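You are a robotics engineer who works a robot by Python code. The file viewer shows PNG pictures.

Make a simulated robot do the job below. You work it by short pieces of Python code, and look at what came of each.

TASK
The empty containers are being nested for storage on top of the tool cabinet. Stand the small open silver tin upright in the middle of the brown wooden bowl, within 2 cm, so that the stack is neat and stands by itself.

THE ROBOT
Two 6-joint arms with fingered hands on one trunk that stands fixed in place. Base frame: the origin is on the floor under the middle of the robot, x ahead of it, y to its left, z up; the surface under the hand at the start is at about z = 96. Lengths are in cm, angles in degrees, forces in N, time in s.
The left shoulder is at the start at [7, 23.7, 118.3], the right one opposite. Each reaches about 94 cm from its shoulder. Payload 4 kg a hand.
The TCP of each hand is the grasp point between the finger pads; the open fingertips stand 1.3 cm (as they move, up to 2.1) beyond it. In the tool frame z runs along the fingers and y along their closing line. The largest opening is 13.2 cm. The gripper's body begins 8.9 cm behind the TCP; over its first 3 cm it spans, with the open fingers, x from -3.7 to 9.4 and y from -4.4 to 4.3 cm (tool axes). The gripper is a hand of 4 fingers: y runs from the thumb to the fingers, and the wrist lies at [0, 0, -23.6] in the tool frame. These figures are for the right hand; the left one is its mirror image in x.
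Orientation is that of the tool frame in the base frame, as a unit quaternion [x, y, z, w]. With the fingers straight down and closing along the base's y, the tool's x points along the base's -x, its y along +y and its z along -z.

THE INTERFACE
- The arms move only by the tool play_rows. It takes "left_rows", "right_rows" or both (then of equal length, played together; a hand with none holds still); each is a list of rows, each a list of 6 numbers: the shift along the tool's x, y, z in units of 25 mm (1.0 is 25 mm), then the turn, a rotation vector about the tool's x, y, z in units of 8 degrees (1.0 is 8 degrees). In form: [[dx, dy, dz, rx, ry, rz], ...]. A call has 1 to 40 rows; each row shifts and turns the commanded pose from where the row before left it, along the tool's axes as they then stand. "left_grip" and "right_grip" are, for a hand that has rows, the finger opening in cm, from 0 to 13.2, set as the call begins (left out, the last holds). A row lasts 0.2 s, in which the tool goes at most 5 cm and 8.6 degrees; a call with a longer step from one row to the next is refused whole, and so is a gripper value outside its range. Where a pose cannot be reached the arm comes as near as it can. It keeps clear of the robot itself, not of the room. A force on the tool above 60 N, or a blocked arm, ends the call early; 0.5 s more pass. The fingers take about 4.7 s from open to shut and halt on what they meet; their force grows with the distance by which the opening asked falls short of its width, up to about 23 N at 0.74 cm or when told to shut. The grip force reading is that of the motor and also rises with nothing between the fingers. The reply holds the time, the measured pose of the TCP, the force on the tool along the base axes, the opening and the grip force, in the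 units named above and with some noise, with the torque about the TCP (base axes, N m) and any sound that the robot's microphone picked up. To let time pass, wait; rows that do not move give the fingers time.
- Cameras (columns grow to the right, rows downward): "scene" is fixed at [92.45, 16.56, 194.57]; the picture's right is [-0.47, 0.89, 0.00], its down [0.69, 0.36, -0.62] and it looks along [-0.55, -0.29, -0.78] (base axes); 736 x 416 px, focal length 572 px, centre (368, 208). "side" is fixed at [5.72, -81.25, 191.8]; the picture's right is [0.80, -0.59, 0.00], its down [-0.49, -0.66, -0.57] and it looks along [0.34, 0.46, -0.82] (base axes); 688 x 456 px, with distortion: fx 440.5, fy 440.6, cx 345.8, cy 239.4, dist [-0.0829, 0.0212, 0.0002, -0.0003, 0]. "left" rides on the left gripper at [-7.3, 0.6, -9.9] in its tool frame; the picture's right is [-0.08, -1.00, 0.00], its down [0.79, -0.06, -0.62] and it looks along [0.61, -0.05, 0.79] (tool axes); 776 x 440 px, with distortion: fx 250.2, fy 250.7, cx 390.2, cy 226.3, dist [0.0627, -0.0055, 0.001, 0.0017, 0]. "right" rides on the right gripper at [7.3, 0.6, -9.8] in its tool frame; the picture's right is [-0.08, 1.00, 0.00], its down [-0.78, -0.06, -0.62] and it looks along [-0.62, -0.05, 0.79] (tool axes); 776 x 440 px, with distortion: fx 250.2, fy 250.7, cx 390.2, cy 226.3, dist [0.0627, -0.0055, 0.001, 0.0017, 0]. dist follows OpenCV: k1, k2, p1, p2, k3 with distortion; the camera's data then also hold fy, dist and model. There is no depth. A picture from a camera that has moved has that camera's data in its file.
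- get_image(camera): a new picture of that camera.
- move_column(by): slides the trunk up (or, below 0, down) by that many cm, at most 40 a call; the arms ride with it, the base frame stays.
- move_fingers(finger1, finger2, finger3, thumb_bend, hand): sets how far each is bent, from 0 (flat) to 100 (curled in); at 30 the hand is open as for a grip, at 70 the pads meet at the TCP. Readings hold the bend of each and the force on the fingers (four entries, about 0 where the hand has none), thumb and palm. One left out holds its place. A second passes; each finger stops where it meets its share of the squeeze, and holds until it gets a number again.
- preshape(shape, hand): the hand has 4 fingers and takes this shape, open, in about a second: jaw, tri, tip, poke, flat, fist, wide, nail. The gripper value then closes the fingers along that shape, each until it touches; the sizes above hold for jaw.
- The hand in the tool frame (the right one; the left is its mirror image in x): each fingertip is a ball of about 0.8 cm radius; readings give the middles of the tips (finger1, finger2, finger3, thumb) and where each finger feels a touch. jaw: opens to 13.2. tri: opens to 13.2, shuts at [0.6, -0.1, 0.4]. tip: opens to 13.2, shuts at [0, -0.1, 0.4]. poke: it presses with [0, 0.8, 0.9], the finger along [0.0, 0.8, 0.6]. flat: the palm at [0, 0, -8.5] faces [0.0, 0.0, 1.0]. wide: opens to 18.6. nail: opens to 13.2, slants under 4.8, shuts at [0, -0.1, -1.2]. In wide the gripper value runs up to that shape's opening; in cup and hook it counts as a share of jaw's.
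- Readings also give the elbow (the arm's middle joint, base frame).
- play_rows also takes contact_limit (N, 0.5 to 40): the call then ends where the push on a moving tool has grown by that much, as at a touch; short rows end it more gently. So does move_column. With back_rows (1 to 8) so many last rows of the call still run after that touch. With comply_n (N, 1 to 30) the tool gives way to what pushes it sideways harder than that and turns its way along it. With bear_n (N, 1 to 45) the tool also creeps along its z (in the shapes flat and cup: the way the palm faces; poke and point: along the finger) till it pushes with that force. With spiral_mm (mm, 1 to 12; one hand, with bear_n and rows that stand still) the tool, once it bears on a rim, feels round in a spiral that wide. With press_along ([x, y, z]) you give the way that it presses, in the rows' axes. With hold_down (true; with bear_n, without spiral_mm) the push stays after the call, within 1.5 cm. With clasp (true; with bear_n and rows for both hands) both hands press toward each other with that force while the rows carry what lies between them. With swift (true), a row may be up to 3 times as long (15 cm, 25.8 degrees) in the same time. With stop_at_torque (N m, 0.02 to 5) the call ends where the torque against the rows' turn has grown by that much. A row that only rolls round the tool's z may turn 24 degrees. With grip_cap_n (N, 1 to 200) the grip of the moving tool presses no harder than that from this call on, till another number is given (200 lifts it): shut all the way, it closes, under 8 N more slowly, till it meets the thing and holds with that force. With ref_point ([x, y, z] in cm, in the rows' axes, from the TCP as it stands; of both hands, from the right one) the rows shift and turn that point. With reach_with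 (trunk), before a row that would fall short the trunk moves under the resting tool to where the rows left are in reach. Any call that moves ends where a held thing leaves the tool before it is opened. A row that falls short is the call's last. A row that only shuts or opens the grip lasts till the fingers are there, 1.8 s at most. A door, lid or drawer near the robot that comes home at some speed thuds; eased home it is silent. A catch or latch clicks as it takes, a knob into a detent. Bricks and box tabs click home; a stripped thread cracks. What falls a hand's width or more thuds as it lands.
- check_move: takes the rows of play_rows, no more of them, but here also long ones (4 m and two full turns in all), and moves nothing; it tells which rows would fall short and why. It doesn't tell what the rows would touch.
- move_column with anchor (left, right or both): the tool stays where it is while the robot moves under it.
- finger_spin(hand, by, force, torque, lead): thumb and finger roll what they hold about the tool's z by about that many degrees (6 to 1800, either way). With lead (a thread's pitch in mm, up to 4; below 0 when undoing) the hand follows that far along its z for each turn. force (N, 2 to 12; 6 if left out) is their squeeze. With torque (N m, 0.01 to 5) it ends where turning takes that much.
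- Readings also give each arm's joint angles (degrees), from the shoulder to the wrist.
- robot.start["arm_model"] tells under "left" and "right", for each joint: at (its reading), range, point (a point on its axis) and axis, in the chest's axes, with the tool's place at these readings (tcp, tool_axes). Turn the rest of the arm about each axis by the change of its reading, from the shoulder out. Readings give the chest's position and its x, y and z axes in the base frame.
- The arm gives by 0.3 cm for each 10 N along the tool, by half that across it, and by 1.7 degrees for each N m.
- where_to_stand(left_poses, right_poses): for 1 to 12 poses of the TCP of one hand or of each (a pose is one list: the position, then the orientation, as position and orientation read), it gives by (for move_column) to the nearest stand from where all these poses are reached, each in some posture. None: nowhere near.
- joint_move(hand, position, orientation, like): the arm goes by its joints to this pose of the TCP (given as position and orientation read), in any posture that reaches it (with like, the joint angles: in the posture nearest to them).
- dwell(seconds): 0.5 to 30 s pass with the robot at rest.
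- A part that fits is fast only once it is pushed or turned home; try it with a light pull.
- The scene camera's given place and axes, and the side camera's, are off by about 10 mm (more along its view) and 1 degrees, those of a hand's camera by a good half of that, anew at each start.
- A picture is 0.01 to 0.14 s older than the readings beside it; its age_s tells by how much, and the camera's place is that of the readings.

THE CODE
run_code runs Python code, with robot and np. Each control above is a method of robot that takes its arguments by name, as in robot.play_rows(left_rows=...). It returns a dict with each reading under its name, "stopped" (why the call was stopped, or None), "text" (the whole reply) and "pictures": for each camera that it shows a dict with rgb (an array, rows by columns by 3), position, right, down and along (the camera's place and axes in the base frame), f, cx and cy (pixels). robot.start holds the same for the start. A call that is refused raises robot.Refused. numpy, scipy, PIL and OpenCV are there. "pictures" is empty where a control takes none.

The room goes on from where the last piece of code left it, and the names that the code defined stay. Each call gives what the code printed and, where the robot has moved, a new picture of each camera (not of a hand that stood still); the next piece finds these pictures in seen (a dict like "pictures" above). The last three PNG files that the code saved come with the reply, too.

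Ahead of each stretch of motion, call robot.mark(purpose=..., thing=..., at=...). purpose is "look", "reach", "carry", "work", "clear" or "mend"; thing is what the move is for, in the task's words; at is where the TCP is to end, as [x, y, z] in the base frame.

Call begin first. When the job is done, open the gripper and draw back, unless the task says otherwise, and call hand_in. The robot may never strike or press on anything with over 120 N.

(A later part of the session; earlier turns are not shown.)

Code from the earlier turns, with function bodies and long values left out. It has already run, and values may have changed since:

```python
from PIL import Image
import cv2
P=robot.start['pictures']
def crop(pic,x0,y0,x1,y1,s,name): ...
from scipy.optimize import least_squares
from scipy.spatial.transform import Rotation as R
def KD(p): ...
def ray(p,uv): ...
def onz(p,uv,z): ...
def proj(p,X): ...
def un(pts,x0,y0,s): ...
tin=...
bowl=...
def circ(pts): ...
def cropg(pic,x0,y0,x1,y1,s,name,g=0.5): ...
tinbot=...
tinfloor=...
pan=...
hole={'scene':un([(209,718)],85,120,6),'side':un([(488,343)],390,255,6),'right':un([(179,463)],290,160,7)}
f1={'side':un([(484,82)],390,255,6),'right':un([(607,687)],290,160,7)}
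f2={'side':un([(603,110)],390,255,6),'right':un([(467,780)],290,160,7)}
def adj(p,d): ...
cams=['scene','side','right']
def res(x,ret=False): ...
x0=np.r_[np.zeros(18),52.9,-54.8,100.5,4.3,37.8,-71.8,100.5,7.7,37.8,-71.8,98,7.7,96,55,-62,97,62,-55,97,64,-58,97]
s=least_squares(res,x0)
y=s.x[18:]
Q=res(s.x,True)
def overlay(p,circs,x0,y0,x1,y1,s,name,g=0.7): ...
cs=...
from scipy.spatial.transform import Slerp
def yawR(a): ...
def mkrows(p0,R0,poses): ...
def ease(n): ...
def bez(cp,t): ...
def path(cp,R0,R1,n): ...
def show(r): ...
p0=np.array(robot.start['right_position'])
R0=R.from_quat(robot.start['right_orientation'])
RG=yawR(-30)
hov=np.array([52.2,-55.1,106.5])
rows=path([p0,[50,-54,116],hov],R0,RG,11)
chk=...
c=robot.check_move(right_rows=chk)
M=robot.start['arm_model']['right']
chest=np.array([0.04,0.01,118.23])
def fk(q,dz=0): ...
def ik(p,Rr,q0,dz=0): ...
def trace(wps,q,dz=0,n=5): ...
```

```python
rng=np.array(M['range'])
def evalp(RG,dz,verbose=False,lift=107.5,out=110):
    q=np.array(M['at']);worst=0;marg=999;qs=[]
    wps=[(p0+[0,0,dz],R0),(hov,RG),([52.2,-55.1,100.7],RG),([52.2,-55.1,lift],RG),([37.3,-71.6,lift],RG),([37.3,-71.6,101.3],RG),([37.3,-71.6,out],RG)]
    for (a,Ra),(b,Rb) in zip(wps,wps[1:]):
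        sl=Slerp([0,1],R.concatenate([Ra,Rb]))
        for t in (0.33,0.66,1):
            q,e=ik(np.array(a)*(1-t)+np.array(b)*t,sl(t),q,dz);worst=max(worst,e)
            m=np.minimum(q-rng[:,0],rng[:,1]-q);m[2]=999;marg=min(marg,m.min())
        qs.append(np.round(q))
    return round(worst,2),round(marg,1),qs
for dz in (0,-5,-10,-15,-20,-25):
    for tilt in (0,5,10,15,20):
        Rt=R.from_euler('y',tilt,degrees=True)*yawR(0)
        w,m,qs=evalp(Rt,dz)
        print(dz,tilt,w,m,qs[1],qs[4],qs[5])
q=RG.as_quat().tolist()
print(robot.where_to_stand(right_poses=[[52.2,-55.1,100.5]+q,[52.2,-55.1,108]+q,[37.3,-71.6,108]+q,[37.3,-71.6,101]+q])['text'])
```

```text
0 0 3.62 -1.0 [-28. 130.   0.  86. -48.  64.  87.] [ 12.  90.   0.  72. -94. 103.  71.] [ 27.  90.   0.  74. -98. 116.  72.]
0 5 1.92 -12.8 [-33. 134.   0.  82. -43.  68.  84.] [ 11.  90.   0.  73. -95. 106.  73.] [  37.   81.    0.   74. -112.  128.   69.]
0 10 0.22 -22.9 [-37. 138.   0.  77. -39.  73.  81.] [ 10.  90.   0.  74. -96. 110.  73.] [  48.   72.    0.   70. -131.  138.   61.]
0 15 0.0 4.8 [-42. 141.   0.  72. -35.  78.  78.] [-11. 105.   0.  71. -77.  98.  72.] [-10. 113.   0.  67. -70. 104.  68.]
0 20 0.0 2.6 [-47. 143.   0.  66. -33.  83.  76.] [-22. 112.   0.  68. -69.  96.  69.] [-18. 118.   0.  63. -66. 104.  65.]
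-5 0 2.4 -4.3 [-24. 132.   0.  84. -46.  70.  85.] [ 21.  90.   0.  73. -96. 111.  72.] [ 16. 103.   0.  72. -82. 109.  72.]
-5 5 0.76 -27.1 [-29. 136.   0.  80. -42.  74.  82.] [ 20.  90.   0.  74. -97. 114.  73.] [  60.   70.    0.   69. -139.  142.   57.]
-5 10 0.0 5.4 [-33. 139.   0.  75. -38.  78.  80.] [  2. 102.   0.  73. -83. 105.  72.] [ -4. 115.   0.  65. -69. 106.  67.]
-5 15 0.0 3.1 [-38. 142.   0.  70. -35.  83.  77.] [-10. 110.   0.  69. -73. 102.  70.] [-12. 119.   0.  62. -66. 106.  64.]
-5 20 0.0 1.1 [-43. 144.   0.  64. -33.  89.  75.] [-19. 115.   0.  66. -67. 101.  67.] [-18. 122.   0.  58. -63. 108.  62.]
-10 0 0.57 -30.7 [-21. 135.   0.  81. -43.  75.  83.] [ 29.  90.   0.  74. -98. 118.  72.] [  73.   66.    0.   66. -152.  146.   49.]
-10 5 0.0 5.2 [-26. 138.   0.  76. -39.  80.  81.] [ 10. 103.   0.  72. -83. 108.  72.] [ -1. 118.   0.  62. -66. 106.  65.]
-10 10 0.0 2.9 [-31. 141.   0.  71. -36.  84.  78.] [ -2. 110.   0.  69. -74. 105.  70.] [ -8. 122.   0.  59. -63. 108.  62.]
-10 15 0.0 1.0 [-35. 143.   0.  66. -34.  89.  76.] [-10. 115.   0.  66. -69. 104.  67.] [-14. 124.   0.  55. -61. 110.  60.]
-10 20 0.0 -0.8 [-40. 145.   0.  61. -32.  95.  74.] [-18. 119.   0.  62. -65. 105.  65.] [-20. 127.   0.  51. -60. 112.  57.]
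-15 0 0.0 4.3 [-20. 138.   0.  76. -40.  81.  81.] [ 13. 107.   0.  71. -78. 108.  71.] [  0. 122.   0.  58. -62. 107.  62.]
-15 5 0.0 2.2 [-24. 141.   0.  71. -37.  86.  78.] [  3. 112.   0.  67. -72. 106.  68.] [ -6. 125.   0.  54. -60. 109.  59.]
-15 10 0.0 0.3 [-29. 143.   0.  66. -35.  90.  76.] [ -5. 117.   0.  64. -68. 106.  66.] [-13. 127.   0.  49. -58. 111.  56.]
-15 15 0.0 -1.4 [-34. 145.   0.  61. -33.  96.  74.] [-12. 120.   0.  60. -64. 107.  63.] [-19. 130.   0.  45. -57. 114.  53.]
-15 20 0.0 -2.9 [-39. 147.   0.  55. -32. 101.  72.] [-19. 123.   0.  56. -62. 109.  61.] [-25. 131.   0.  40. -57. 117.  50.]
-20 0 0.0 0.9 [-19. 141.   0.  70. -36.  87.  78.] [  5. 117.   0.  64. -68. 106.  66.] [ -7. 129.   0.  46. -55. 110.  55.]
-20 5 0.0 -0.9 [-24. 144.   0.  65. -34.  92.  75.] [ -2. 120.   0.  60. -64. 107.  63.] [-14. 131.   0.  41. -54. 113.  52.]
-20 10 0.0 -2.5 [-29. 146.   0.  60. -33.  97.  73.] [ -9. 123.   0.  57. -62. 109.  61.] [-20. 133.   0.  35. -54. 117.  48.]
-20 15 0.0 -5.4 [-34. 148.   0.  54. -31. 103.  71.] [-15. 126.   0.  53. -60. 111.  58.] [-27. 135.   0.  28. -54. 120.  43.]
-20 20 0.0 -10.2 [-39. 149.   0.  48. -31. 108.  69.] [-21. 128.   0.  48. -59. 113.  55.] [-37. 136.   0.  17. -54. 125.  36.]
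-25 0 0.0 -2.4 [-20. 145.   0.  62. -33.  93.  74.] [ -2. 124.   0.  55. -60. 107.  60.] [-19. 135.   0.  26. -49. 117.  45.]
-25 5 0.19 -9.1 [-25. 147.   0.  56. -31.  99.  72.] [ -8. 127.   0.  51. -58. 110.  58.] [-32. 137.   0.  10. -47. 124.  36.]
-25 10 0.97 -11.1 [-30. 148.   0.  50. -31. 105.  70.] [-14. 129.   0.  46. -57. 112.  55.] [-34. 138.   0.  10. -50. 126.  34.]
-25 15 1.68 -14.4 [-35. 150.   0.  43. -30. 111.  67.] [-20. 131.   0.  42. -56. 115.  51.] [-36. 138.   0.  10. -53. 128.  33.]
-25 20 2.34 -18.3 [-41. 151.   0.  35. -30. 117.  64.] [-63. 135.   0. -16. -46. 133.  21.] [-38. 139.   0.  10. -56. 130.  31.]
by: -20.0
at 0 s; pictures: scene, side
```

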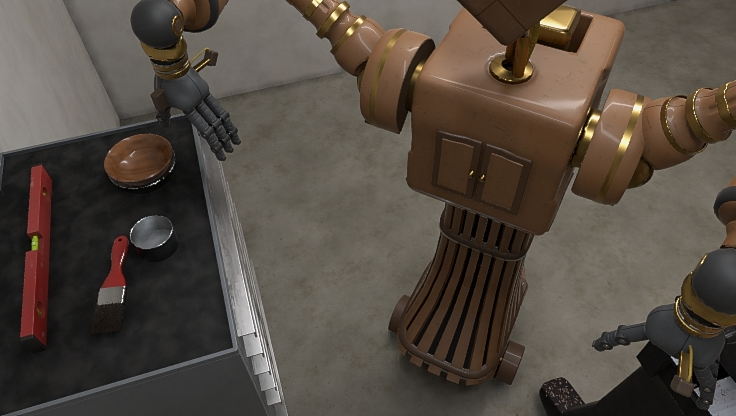

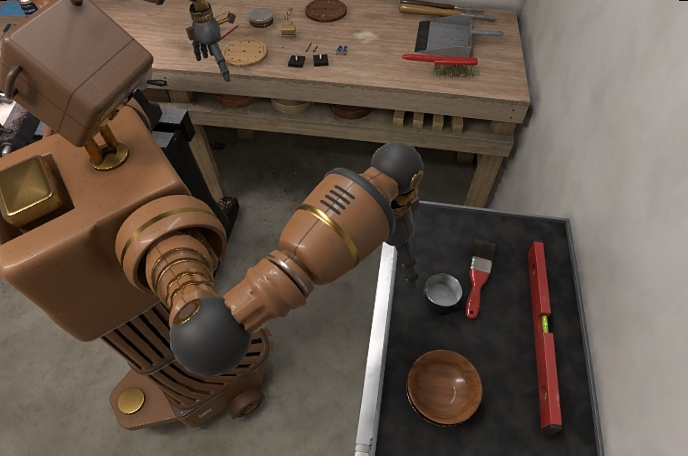

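```python
im=P['left']['rgb'].copy()
for dz,col in ((0,(0,255,0)),(-16,(255,0,0)),(-24,(0,0,255))):
    pts=[[43.5+a,37.1+b,111.7+dz] for a in(-4,4) for b in(-8.5,0,8.2)]
    for u in proj(P['left'],pts): cv2.circle(im,(int(u[0]),int(u[1])),3,col,-1)
Image.fromarray(im).resize((1164,660)).save('a.png')
im=np.array(Image.fromarray(P['side']['rgb'][0:260,100:400]).resize((1200,1040),Image.BICUBIC))
for dz,col in ((0,(0,255,0)),(-16,(255,0,0)),(-24,(0,0,255))):
    pts=[[43.5+a,37.1+b,111.7+dz] for a in(-4,4) for b in(-8.5,0,8.2)]
    for u in (proj(Q['side'],pts)-[100,0])*4: cv2.circle(im,(int(u[0]),int(u[1])),4,col,-1)
Image.fromarray(im).save('b.png')
for z in (80,90,95):
    print(z,'bench edge (left cam)',np.round(onz(P['left'],[(203,0),(130,140),(50,270)],z),1).tolist())
    print(z,'bench edge (side)',np.round(onz(Q['side'],[(170,79),(300,87),(528,103)],z),1).tolist())
    print(z,'vise',np.round(onz(P['left'],[(250,157),(350,235)],z),1).tolist(),np.round(onz(Q['side'],[(187,110),(182,135)],z),1).tolist())
print(np.round(onz(P['left'],[(272,25),(385,160)],2),1))
print(evalp(RG,-16))
```

```text
80 bench edge (left cam) [[50.8, 60.7, 80.0], [32.0, 79.0, 80.0], [-1.2, 112.0, 80.0]]
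80 bench edge (side) [[38.2, 89.6, 80.0], [78.9, 52.1, 80.0], [147.3, -8.3, 80.0]]
80 vise [[30.9, 60.8, 80.0], [14.3, 43.8, 80.0]] [[35.9, 66.4, 80.0], [28.6, 54.3, 80.0]]
90 bench edge (left cam) [[50.8, 55.3, 90.0], [36.4, 69.3, 90.0], [11.0, 94.7, 90.0]]
90 bench edge (side) [[35.3, 74.3, 90.0], [72.4, 40.2, 90.0], [134.6, -14.8, 90.0]]
90 vise [[35.6, 55.4, 90.0], [22.8, 42.4, 90.0]] [[33.2, 53.2, 90.0], [26.6, 42.1, 90.0]]
95 bench edge (left cam) [[50.8, 52.7, 95.0], [38.6, 64.5, 95.0], [17.1, 86.0, 95.0]]
95 bench edge (side) [[33.9, 66.6, 95.0], [69.1, 34.2, 95.0], [128.3, -18.0, 95.0]]
95 vise [[37.9, 52.7, 95.0], [27.1, 41.7, 95.0]] [[31.9, 46.6, 95.0], [25.6, 36.1, 95.0]]
[[46.5 80.9  2. ]
 [-1.3 36.2  2. ]]
(np.float64(0.0), np.float64(3.6), [array([-19., 143.,   0.,  67., -35.,  89., 107.]), array([-19., 139.,   0.,  75., -39.,  82., 110.]), array([-19., 143.,   0.,  66., -34.,  90., 106.]), array([  2., 120.,   0.,  60., -64., 106.,  94.]), array([ 11., 109.,   0.,  70., -76., 107., 100.]), array([ -1., 124.,   0.,  56., -60., 107.,  91.])])
at 0 s; pictures: a.png, b.png
```

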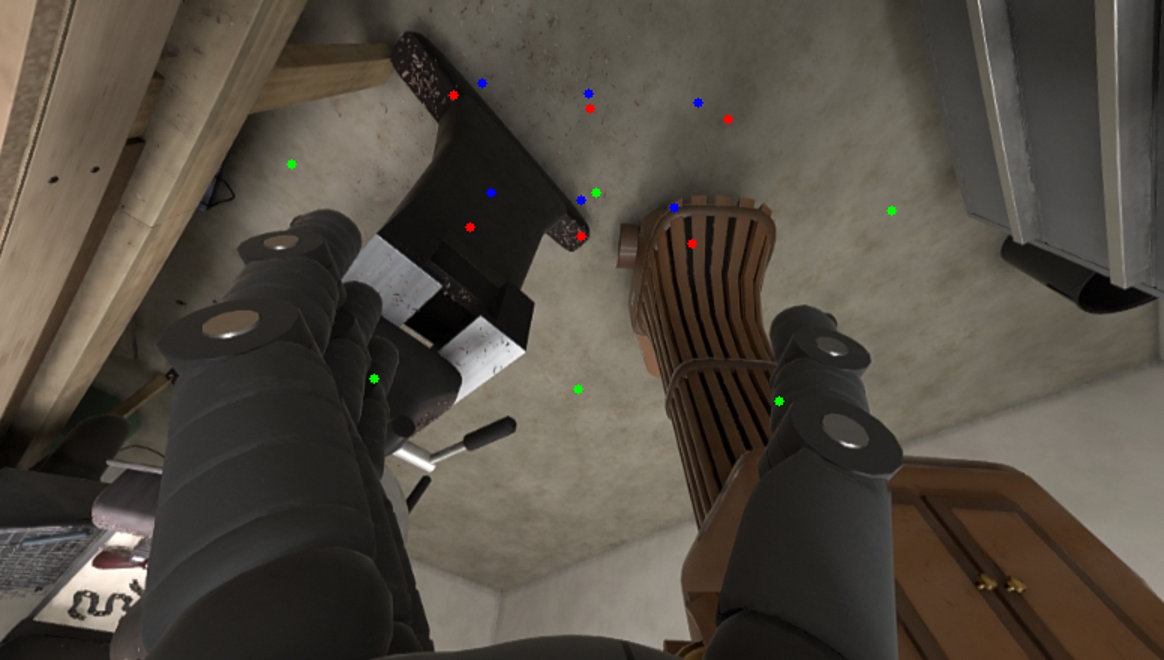

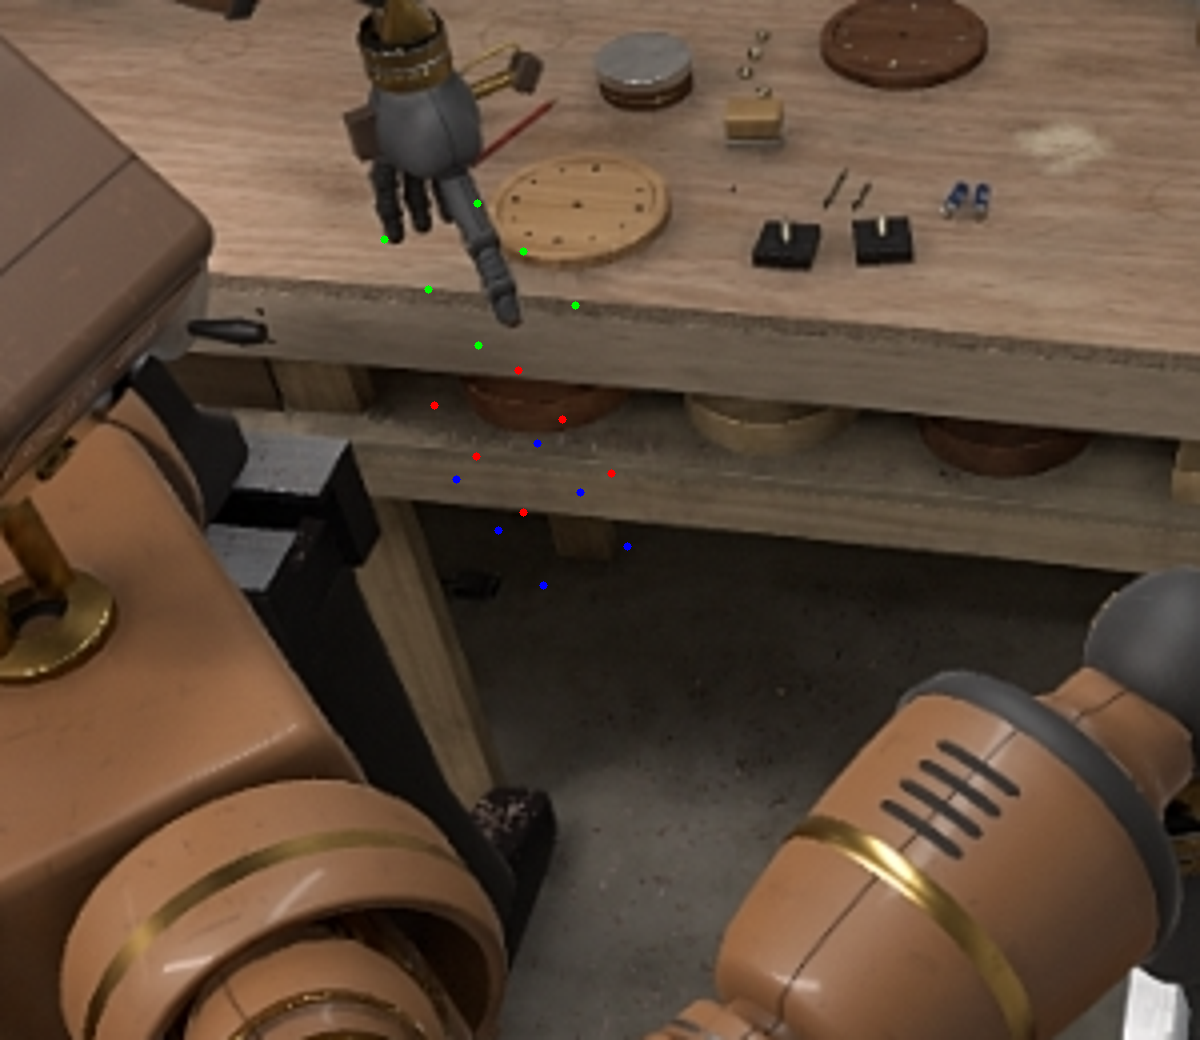

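```python
robot.mark(purpose="reach",thing="small open silver tin",at=[52.2,-55.1,100.8])
top=np.array([52.2,-55.1,121.0])
r=robot.play_rows(right_rows=path([p0,top],R0,RG,8),right_grip=11.2); show(r)
if not r['stopped'] and np.linalg.norm(np.array(r['right_position'])-top)<0.6:
    r=robot.move_column(by=-16); print(r['text'])
```

```text
time: 2.1
right_position: [52.05, -55.06, 120.93]
right_orientation: [0.26, 0.966, -0.001, -0.001]
right_contact_force: [-0.5, 0.4, -0.6]
right_torque: [-0.06, 0.0, 0.01]
right_gripper_width: 11.26
right_grip_force: 0.0
right_shape: jaw
right_bend: [36.0, 36.0, 36.0, 36.0]
right_finger forces: [0.1, 0.1, 0.0, 0.0, 0.0, 0.0]
right_fingertips: [[2.27, 6.42, 0.55], [-0.04, 6.44, 0.65], [-2.29, 6.41, 0.62], [-0.02, -6.41, 0.34]]
right_joint angles: [-18.9, 141.5, 0.0, 70.0, -36.3, 87.2, 107.9]
right_elbow: [19.03, -46.08, 143.6]
right joints allow a turn about the tool's z of: [60.0, -280.0]
trunk travel left (down, up): [-66.6, 27.4]
chest position: [0.04, 0.01, 118.23]
chest axes: [[1.0, 0.0003, -0.0002], [-0.0003, 1.0, 0.0], [0.0002, 0.0, 1.0]]
time: 4.6
left_position: [43.47, 37.02, 97.13]
left_orientation: [0.0, 1.0, -0.001, -0.001]
left_contact_force: [0.9, 0.6, -0.1]
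left_torque: [0.01, 0.0, 0.0]
left_gripper_width: 13.18
left_grip_force: 0.1
left_shape: jaw
left_bend: [30.0, 30.0, 30.0, 30.0]
left_finger forces: [0.1, 0.1, 0.1, 0.0, 0.1, 0.0]
left_fingertips: [[-2.33, 7.42, 0.52], [0.01, 7.36, 0.55], [2.31, 7.42, 0.43], [-0.05, -7.64, 0.42]]
left_joint angles: [-3.0, 146.6, 0.0, 114.9, -36.7, 66.5, -75.4]
left_elbow: [11.72, 43.25, 131.98]
right_position: [52.04, -54.98, 105.12]
right_orientation: [0.258, 0.966, -0.001, -0.002]
right_contact_force: [0.2, -0.1, 0.3]
right_torque: [-0.02, 0.02, 0.01]
right_gripper_width: 11.26
right_grip_force: 0.0
right_shape: jaw
right_bend: [36.0, 36.0, 36.0, 36.0]
right_finger forces: [0.0, 0.1, 0.0, 0.1, 0.1, 0.0]
right_fingertips: [[2.27, 6.42, 0.55], [-0.04, 6.44, 0.65], [-2.29, 6.41, 0.62], [-0.02, -6.41, 0.34]]
right_joint angles: [-18.8, 141.6, 0.0, 70.1, -36.3, 87.2, 107.8]
right_elbow: [19.14, -45.77, 128.06]
trunk travel left (down, up): [-50.6, 43.4]
chest position: [0.0, 0.1, 102.19]
chest axes: [[1.0, 0.0003, -0.0001], [-0.0003, 1.0, -0.0001], [0.0001, 0.0001, 1.0]]
at 5 s; pictures: scene, right, left, side
```

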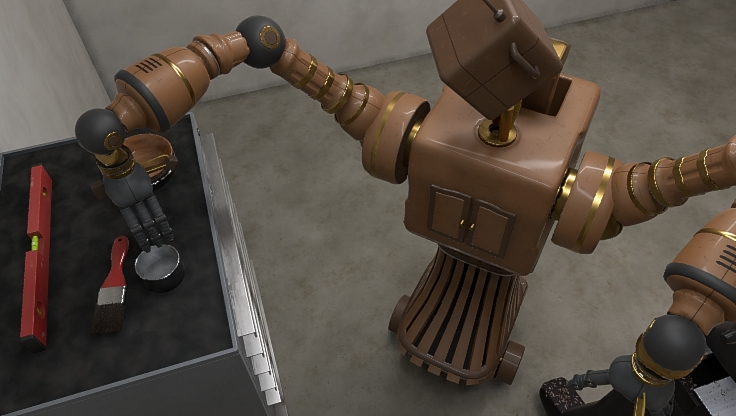

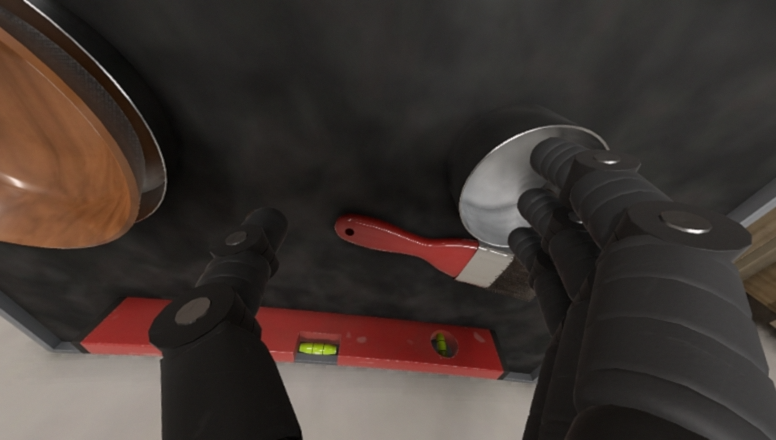

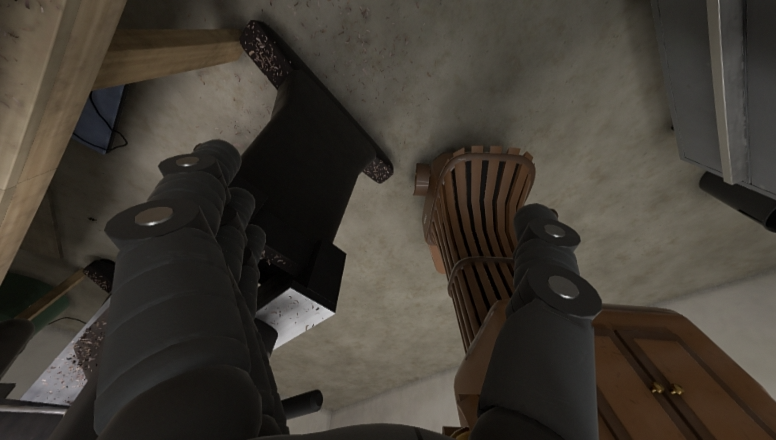

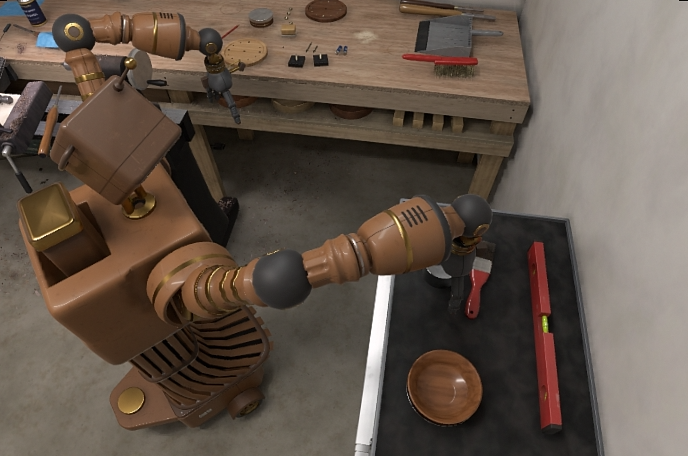

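```python
S1=dict(seen)
print({a:b for a,b in S1['right'].items() if a!='rgb'})
cropg(S1['scene'],100,200,220,320,7,'a.png',.7)
cropg(S1['right'],320,80,640,300,4,'b.png',.7)
cropg(S1['right'],0,0,200,270,4,'c.png',.7)
```

```text
{'position': array([ 46.04, -50.85, 114.83]), 'right': array([ 0.5668,  0.8239, -0.0018]), 'down': array([ 0.6487, -0.4449,  0.6175]), 'along': array([ 0.5079, -0.3511, -0.7866]), 'f': 250.2, 'cx': 390.2, 'cy': 226.3, 'fy': 250.7, 'dist': array([ 0.0627, -0.0055,  0.001 ,  0.0017,  0.    ]), 'model': 'radial', 'age_s': 0.049}
at 5 s; pictures: a.png, b.png, c.png
```

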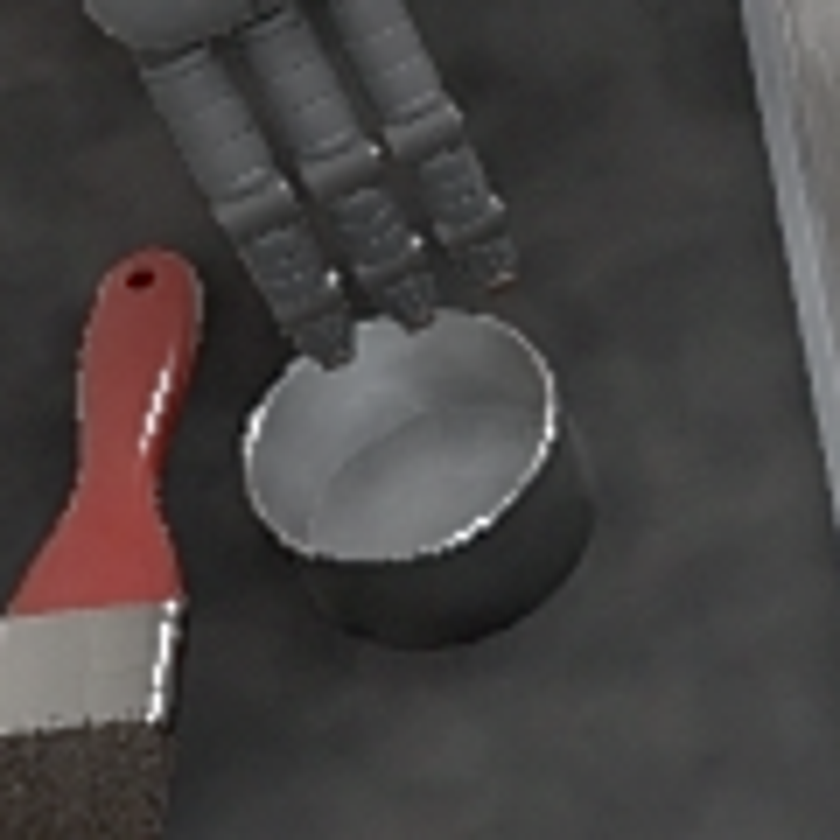

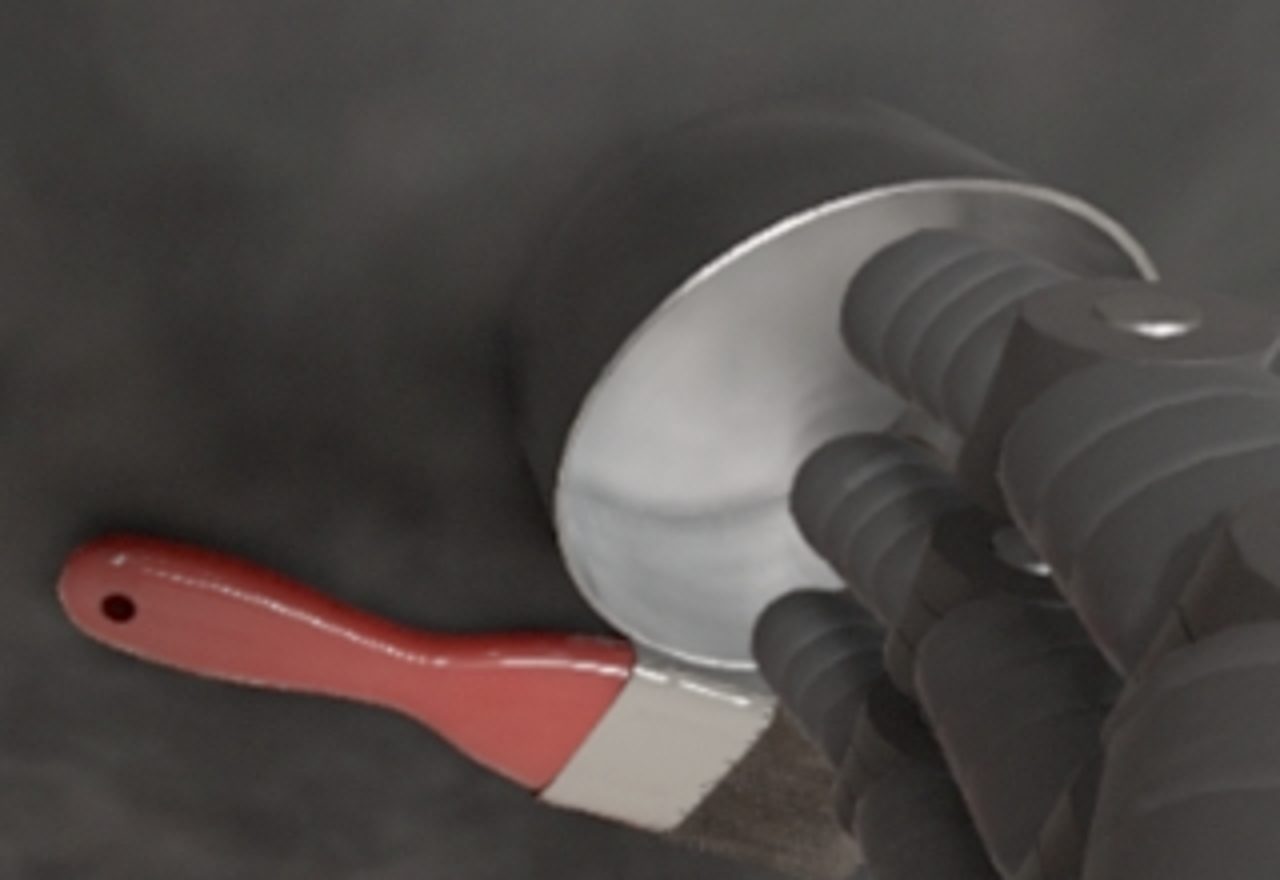

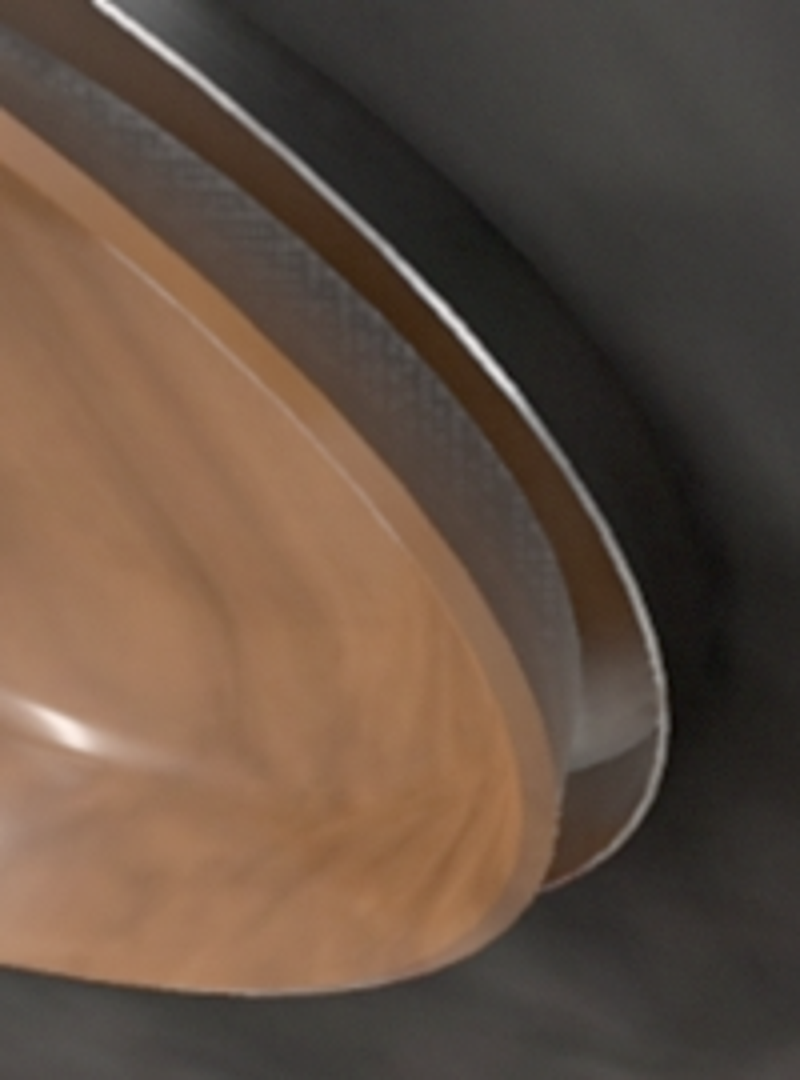

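```python
R1=R.from_quat(r['right_orientation']); p1=np.array(r['right_position'])
tin2={'scene':un([(244,455),(258,405),(295,364),(470,313),(515,330),(545,368),(555,415),(538,468),(495,518),(440,549),(380,562),(320,557),(275,532),(251,495)],100,200,7),
      'r1':un([(555,505),(566,432),(605,360),(670,290),(750,236),(850,194),(950,178),(1030,184),(1100,212),(1150,265),(570,577),(610,632),(670,663),(740,672)],320,80,4)}
tinbot2={'scene':un([(335,622),(380,643),(430,648),(490,634),(545,597),(585,545)],100,200,7)}
bowl['r1']=un([(0,105),(130,207),(260,328),(390,475),(490,620),(545,730),(559,810),(540,890),(480,950),(380,987),(260,996),(120,987),(0,967)],0,0,4)
pan['r1']=un([(112,2),(240,108),(380,235),(520,390),(610,530),(660,660),(668,740),(645,815),(590,867)],0,0,4)
hole['r1']=un([(118,607)],320,80,4); f1['r1']=un([(636,648)],320,80,4); f2['r1']=un([(537,797)],320,80,4)
def hand(p,Rt,d):
    Rr=Rt*R0.inv(); return adj(p,np.r_[Rr.apply(d[:3]),Rr.apply(d[3:])])
def res(x,ret=False):
    Q={k:adj(P[k],x[6*i:6*i+6]) for i,k in enumerate(cams)}
    Q['r1']=hand(S1['right'],R1,x[12:18])
    if ret: return Q
    y=x[18:]
    r=[x[:12]/np.tile([.7,.7,.7,.6,.6,.6],2),x[12:18]/np.array([.4,.4,.4,.35,.35,.35])]
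    def c(o,cx,cy,z,rr,s=0.08):
        for k in o: r.append((np.linalg.norm(onz(Q[k],o[k],z)[:,:2]-[cx,cy],axis=1)-rr)/s)
    c(tin,*y[0:4]); c(bowl,*y[4:8]); c(pan,*y[8:12])
    c(tinbot,y[0],y[1],y[12],y[3],.15); c(tinfloor,y[0],y[1],y[12]+.2,y[3]-.2,.15)
    c(tin2,y[22],y[23],y[2],y[3]); c(tinbot2,y[22],y[23],y[12],y[3],.15)
    for j,o in enumerate((hole,f1,f2)):
        for k in o: r.append((proj(Q[k],y[13+3*j:16+3*j])-o[k]).ravel()/(0.6 if j==0 else 1.2))
    r.append([(y[12]-96)/0.7])
    return np.concatenate(r)
s2=least_squares(res,np.r_[s.x,56,-49]); print(np.round(s2.x[:18],2)); y=s2.x[18:]; print(np.round(y,2),np.std(s2.fun))
print(np.round(np.sqrt(np.diag(np.linalg.inv(s2.jac.T@s2.jac)))[18:],2))
Q=res(s2.x,True)
g=robot.get_image(camera='right')['pictures']['right']
print('diff',np.abs(cv2.GaussianBlur(g['rgb'],(5,5),0).astype(int)-cv2.GaussianBlur(S1['right']['rgb'],(5,5),0))[110:260,440:620].max())
# fingertips as a check of the hand camera's place
tips=p1+R1.apply(np.array(r['right_fingertips']))
q=dict(Q['r1']);q['rgb']=g['rgb']
cs=[((y[22],y[23],y[2],y[3]),(255,0,0)),((y[22],y[23],y[12],y[3]),(0,255,0))]+[((t[0],t[1],t[2],0.8),(0,255,255)) for t in tips]
overlay(q,cs,200,80,640,300,3,'a.png')
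q=dict(Q['scene']);q['rgb']=S1['scene']['rgb'];overlay(q,cs,100,200,220,320,7,'b.png')
q=dict(Q['side']);q['rgb']=S1['side']['rgb'];overlay(q,cs+[(y[4:8],(255,0,0))],390,230,510,440,5,'c.png')
```

```text
[-0.16  0.24  0.65 -0.51 -0.24 -0.12  1.26  1.22 -1.31 -0.45  0.35  0.77
  0.21 -0.48 -0.01  0.28 -0.02 -0.16]
[ 52.4  -54.97 101.41   4.24  37.69 -71.37 101.74   7.5   37.69 -71.43
  99.49   7.48  96.69  55.43 -62.21  97.79  63.94 -53.47  96.92  66.54
 -57.48  97.68  57.58 -49.07] 0.6428656770915494
[0.12 0.14 0.32 0.02 0.1  0.13 0.32 0.03 0.1  0.13 0.33 0.03 0.33 0.13
 0.15 0.35 0.56 0.19 0.66 0.47 0.22 0.53 0.14 0.15]
diff 6
at 5 s; pictures: a.png, b.png, c.png
```

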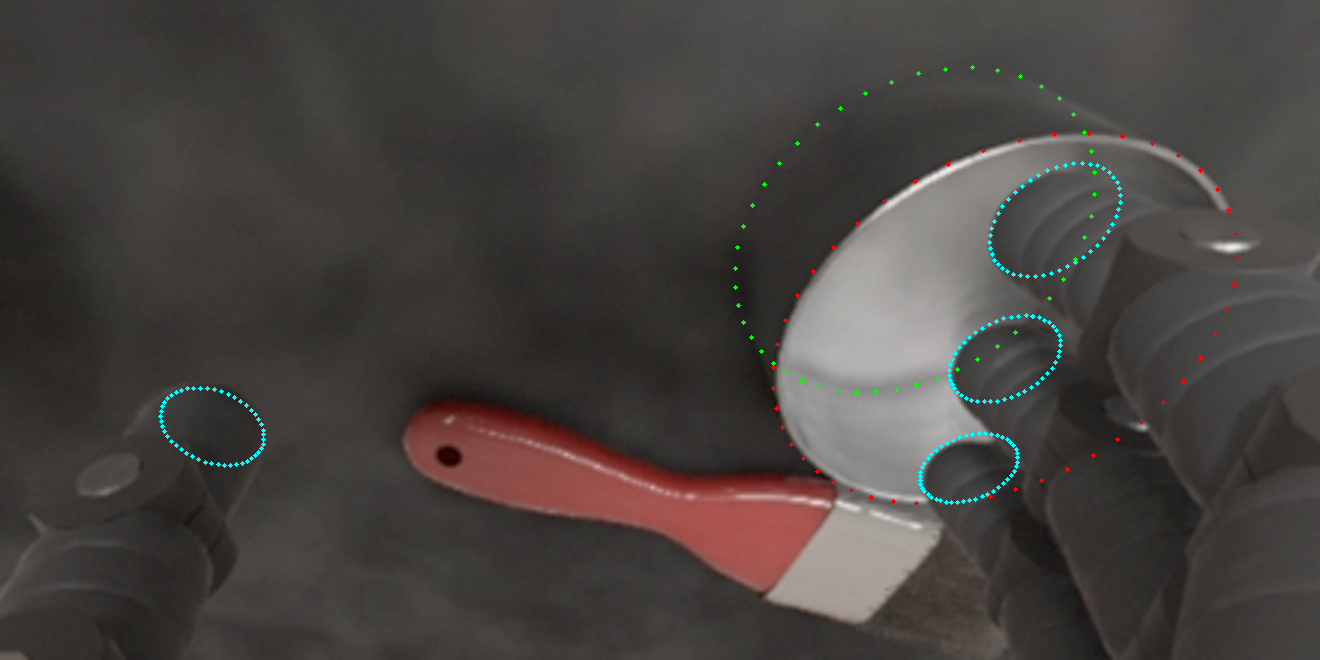

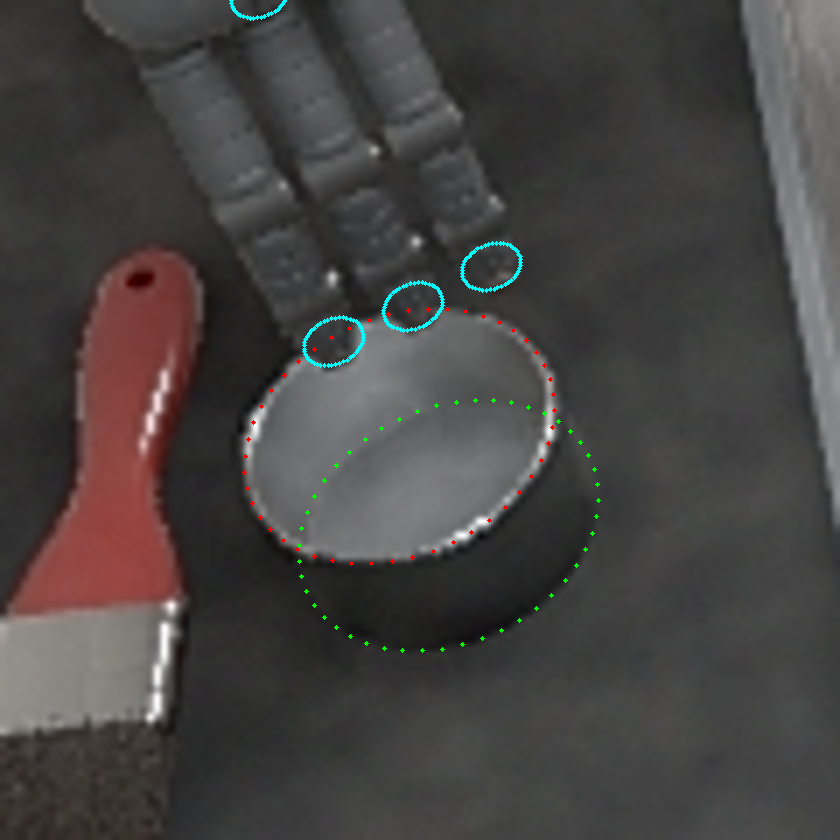

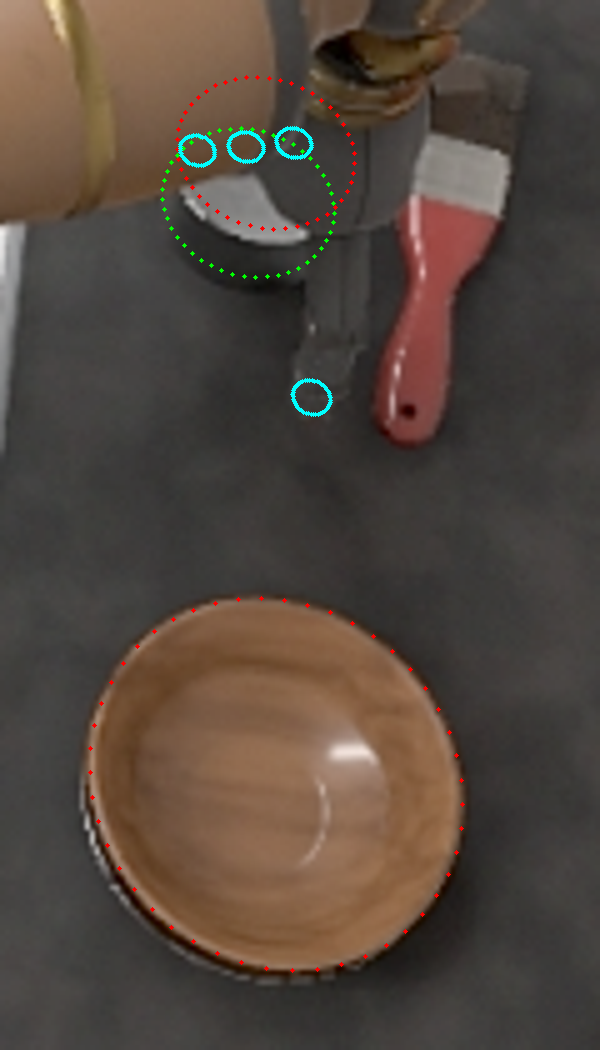

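```python
gs=robot.get_image(camera='side')['pictures']['side']; gc=robot.get_image(camera='scene')['pictures']['scene']
q=dict(Q['side']);q['rgb']=gs['rgb'];overlay(q,cs,400,235,500,325,9,'a.png')
q=dict(Q['scene']);q['rgb']=gc['rgb'];overlay(q,cs,100,200,220,320,7,'b.png')
q=dict(Q['side']);overlay(q,[(y[0:4],(255,0,0))],400,235,500,325,9,'c.png')
for k in tin2:
    for z in (100.5,101,101.4): print(k,z,np.round(circ(onz(Q[k],tin2[k],z)),2))
for k in tin:
    for z in (101.4,): print(k,z,np.round(circ(onz(Q[k],tin[k],z)),2))
```

```text
scene 100.5 [ 5.724e+01 -4.971e+01  4.290e+00  4.000e-02]
scene 101 [ 5.743e+01 -4.936e+01  4.270e+00  4.000e-02]
scene 101.4 [ 5.757e+01 -4.907e+01  4.250e+00  4.000e-02]
r1 100.5 [ 5.840e+01 -4.891e+01  4.540e+00  3.000e-02]
r1 101 [ 5.797e+01 -4.899e+01  4.380e+00  3.000e-02]
r1 101.4 [ 5.762e+01 -4.906e+01  4.250e+00  3.000e-02]
scene 101.4 [ 5.241e+01 -5.497e+01  4.230e+00  4.000e-02]
side 101.4 [ 5.241e+01 -5.496e+01  4.280e+00  4.000e-02]
right 101.4 [ 5.239e+01 -5.499e+01  4.230e+00  5.000e-02]
at 5 s; pictures: a.png, b.png, c.png
```

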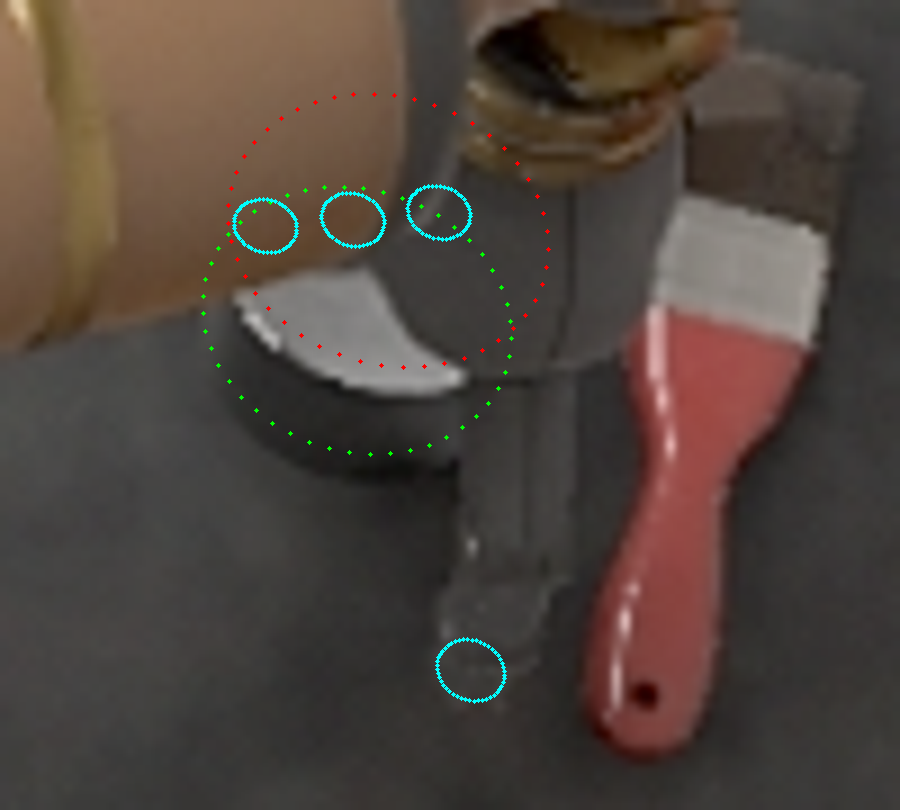

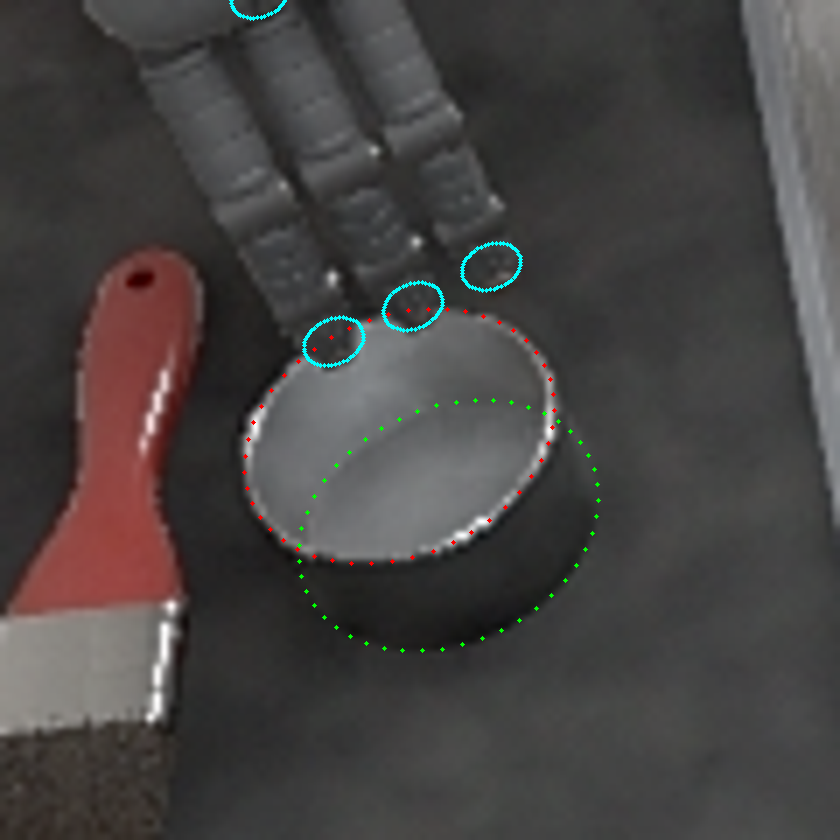

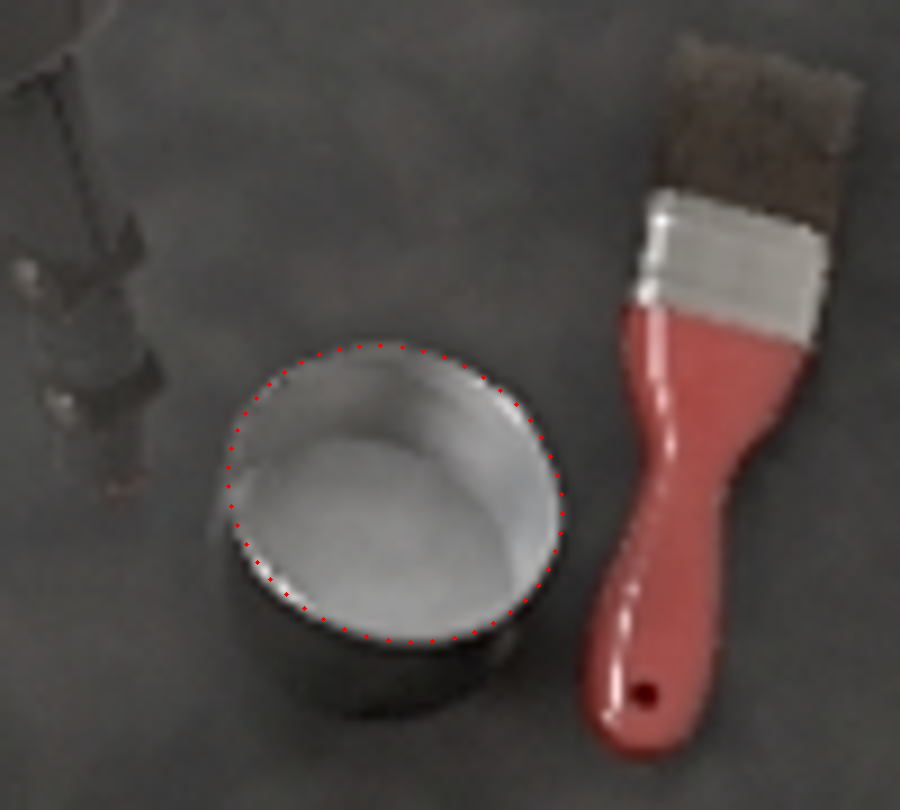

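```python
print(gs['age_s'],gc['age_s'],g['age_s'])
tin2s=un([(235,295),(250,324),(275,350),(310,371),(350,387),(400,395),(440,392),(463,385)],400,235,9)
print(np.round(onz(Q['side'],tin2s,101.4),2),circ(onz(Q['side'],tin2s,101.4)))
o=dict(tin2);o['side']=tin2s
def rt(x):
    n=np.array([x[3],x[4],1]);n/=np.linalg.norm(n);out=[]
    for k in o:
        d=ray(Q[k],o[k]);t=((x[:3]-Q[k]['position'])@n)/(d@n)
        out.append(np.linalg.norm(Q[k]['position']+d*t[:,None]-x[:3],axis=1)-4.24)
    return np.concatenate(out)
st=least_squares(rt,[57.5,-49,101.4,0,0]);print(st.x,np.round(st.fun,2))
print(np.round(proj(Q['side'],[[57.58,-49.07,101.4],[52.4,-54.97,101.4]]),1), np.round(proj(P['side'],[[57.58,-49.07,101.4],[52.4,-54.97,101.4]]),1))
```

```text
0.103 0.058 0.049
[[ 52.92 -48.25 101.4 ]
 [ 52.65 -49.14 101.4 ]
 [ 52.66 -50.11 101.4 ]
 [ 52.98 -51.11 101.4 ]
 [ 53.5  -52.07 101.4 ]
 [ 54.39 -53.01 101.4 ]
 [ 55.3  -53.55 101.4 ]
 [ 55.92 -53.75 101.4 ]] (np.float64(56.97396666215313), np.float64(-49.57016944012125), np.float64(4.30435308495178), np.float64(0.02819275193907769))
[ 5.74925827e+01 -4.92455990e+01  1.01093890e+02 -6.10541746e-02
 -1.06284517e-02] [ 0.01  0.14  0.12  0.18  0.16 -0.01 -0.02  0.01  0.1   0.13  0.1   0.09
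  0.02 -0.05 -0.36 -0.4  -0.44 -0.42 -0.37 -0.24 -0.11  0.03  0.16  0.25
 -0.2   0.02  0.12  0.11  0.22  0.32  0.35  0.3   0.31  0.34  0.36  0.34]
[[442.6 259.8]
 [443.4 289. ]] [[438.7 259.9]
 [439.9 288.3]]
at 5 s; pictures: none, as the robot has not moved
```

```python
r=robot.dwell(seconds=1.0); show(r)
G={k:robot.get_image(camera=k)['pictures'][k] for k in ('side','scene','right')}
q=dict(Q['side']);q['rgb']=G['side']['rgb'];overlay(q,cs,400,225,500,325,8,'a.png')
q=dict(Q['scene']);q['rgb']=G['scene']['rgb'];overlay(q,cs,100,200,220,320,7,'b.png')
overlay(hand(G['right'],R1,s2.x[12:18]),cs,200,80,700,300,3,'c.png')
```

```text
time: 5.8
right_position: [52.15, -55.3, 104.95]
right_orientation: [0.261, 0.965, -0.002, -0.001]
right_contact_force: [0.4, 0.1, -0.1]
right_mean force: [0.45, -0.16, -0.15]
right_torque: [0.01, 0.03, -0.02]
right_gripper_width: 11.26
right_grip_force: 0.1
right_shape: jaw
right_bend: [36.0, 36.0, 36.0, 36.0]
right_finger forces: [0.1, 0.0, 0.0, 0.1, 0.0, 0.0]
right_fingertips: [[2.27, 6.42, 0.55], [-0.04, 6.44, 0.65], [-2.29, 6.41, 0.62], [-0.02, -6.41, 0.34]]
right_joint angles: [-18.8, 141.5, 0.0, 70.1, -36.3, 87.2, 107.8]
right_elbow: [18.93, -45.78, 127.83]
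trunk travel left (down, up): [-50.6, 43.4]
chest position: [0.04, 0.09, 102.19]
chest axes: [[1.0, -0.0014, -0.0006], [0.0014, 1.0, 0.0], [0.0006, 0.0, 1.0]]
at 6 s; pictures: scene, side, a.png, b.png, c.png
```

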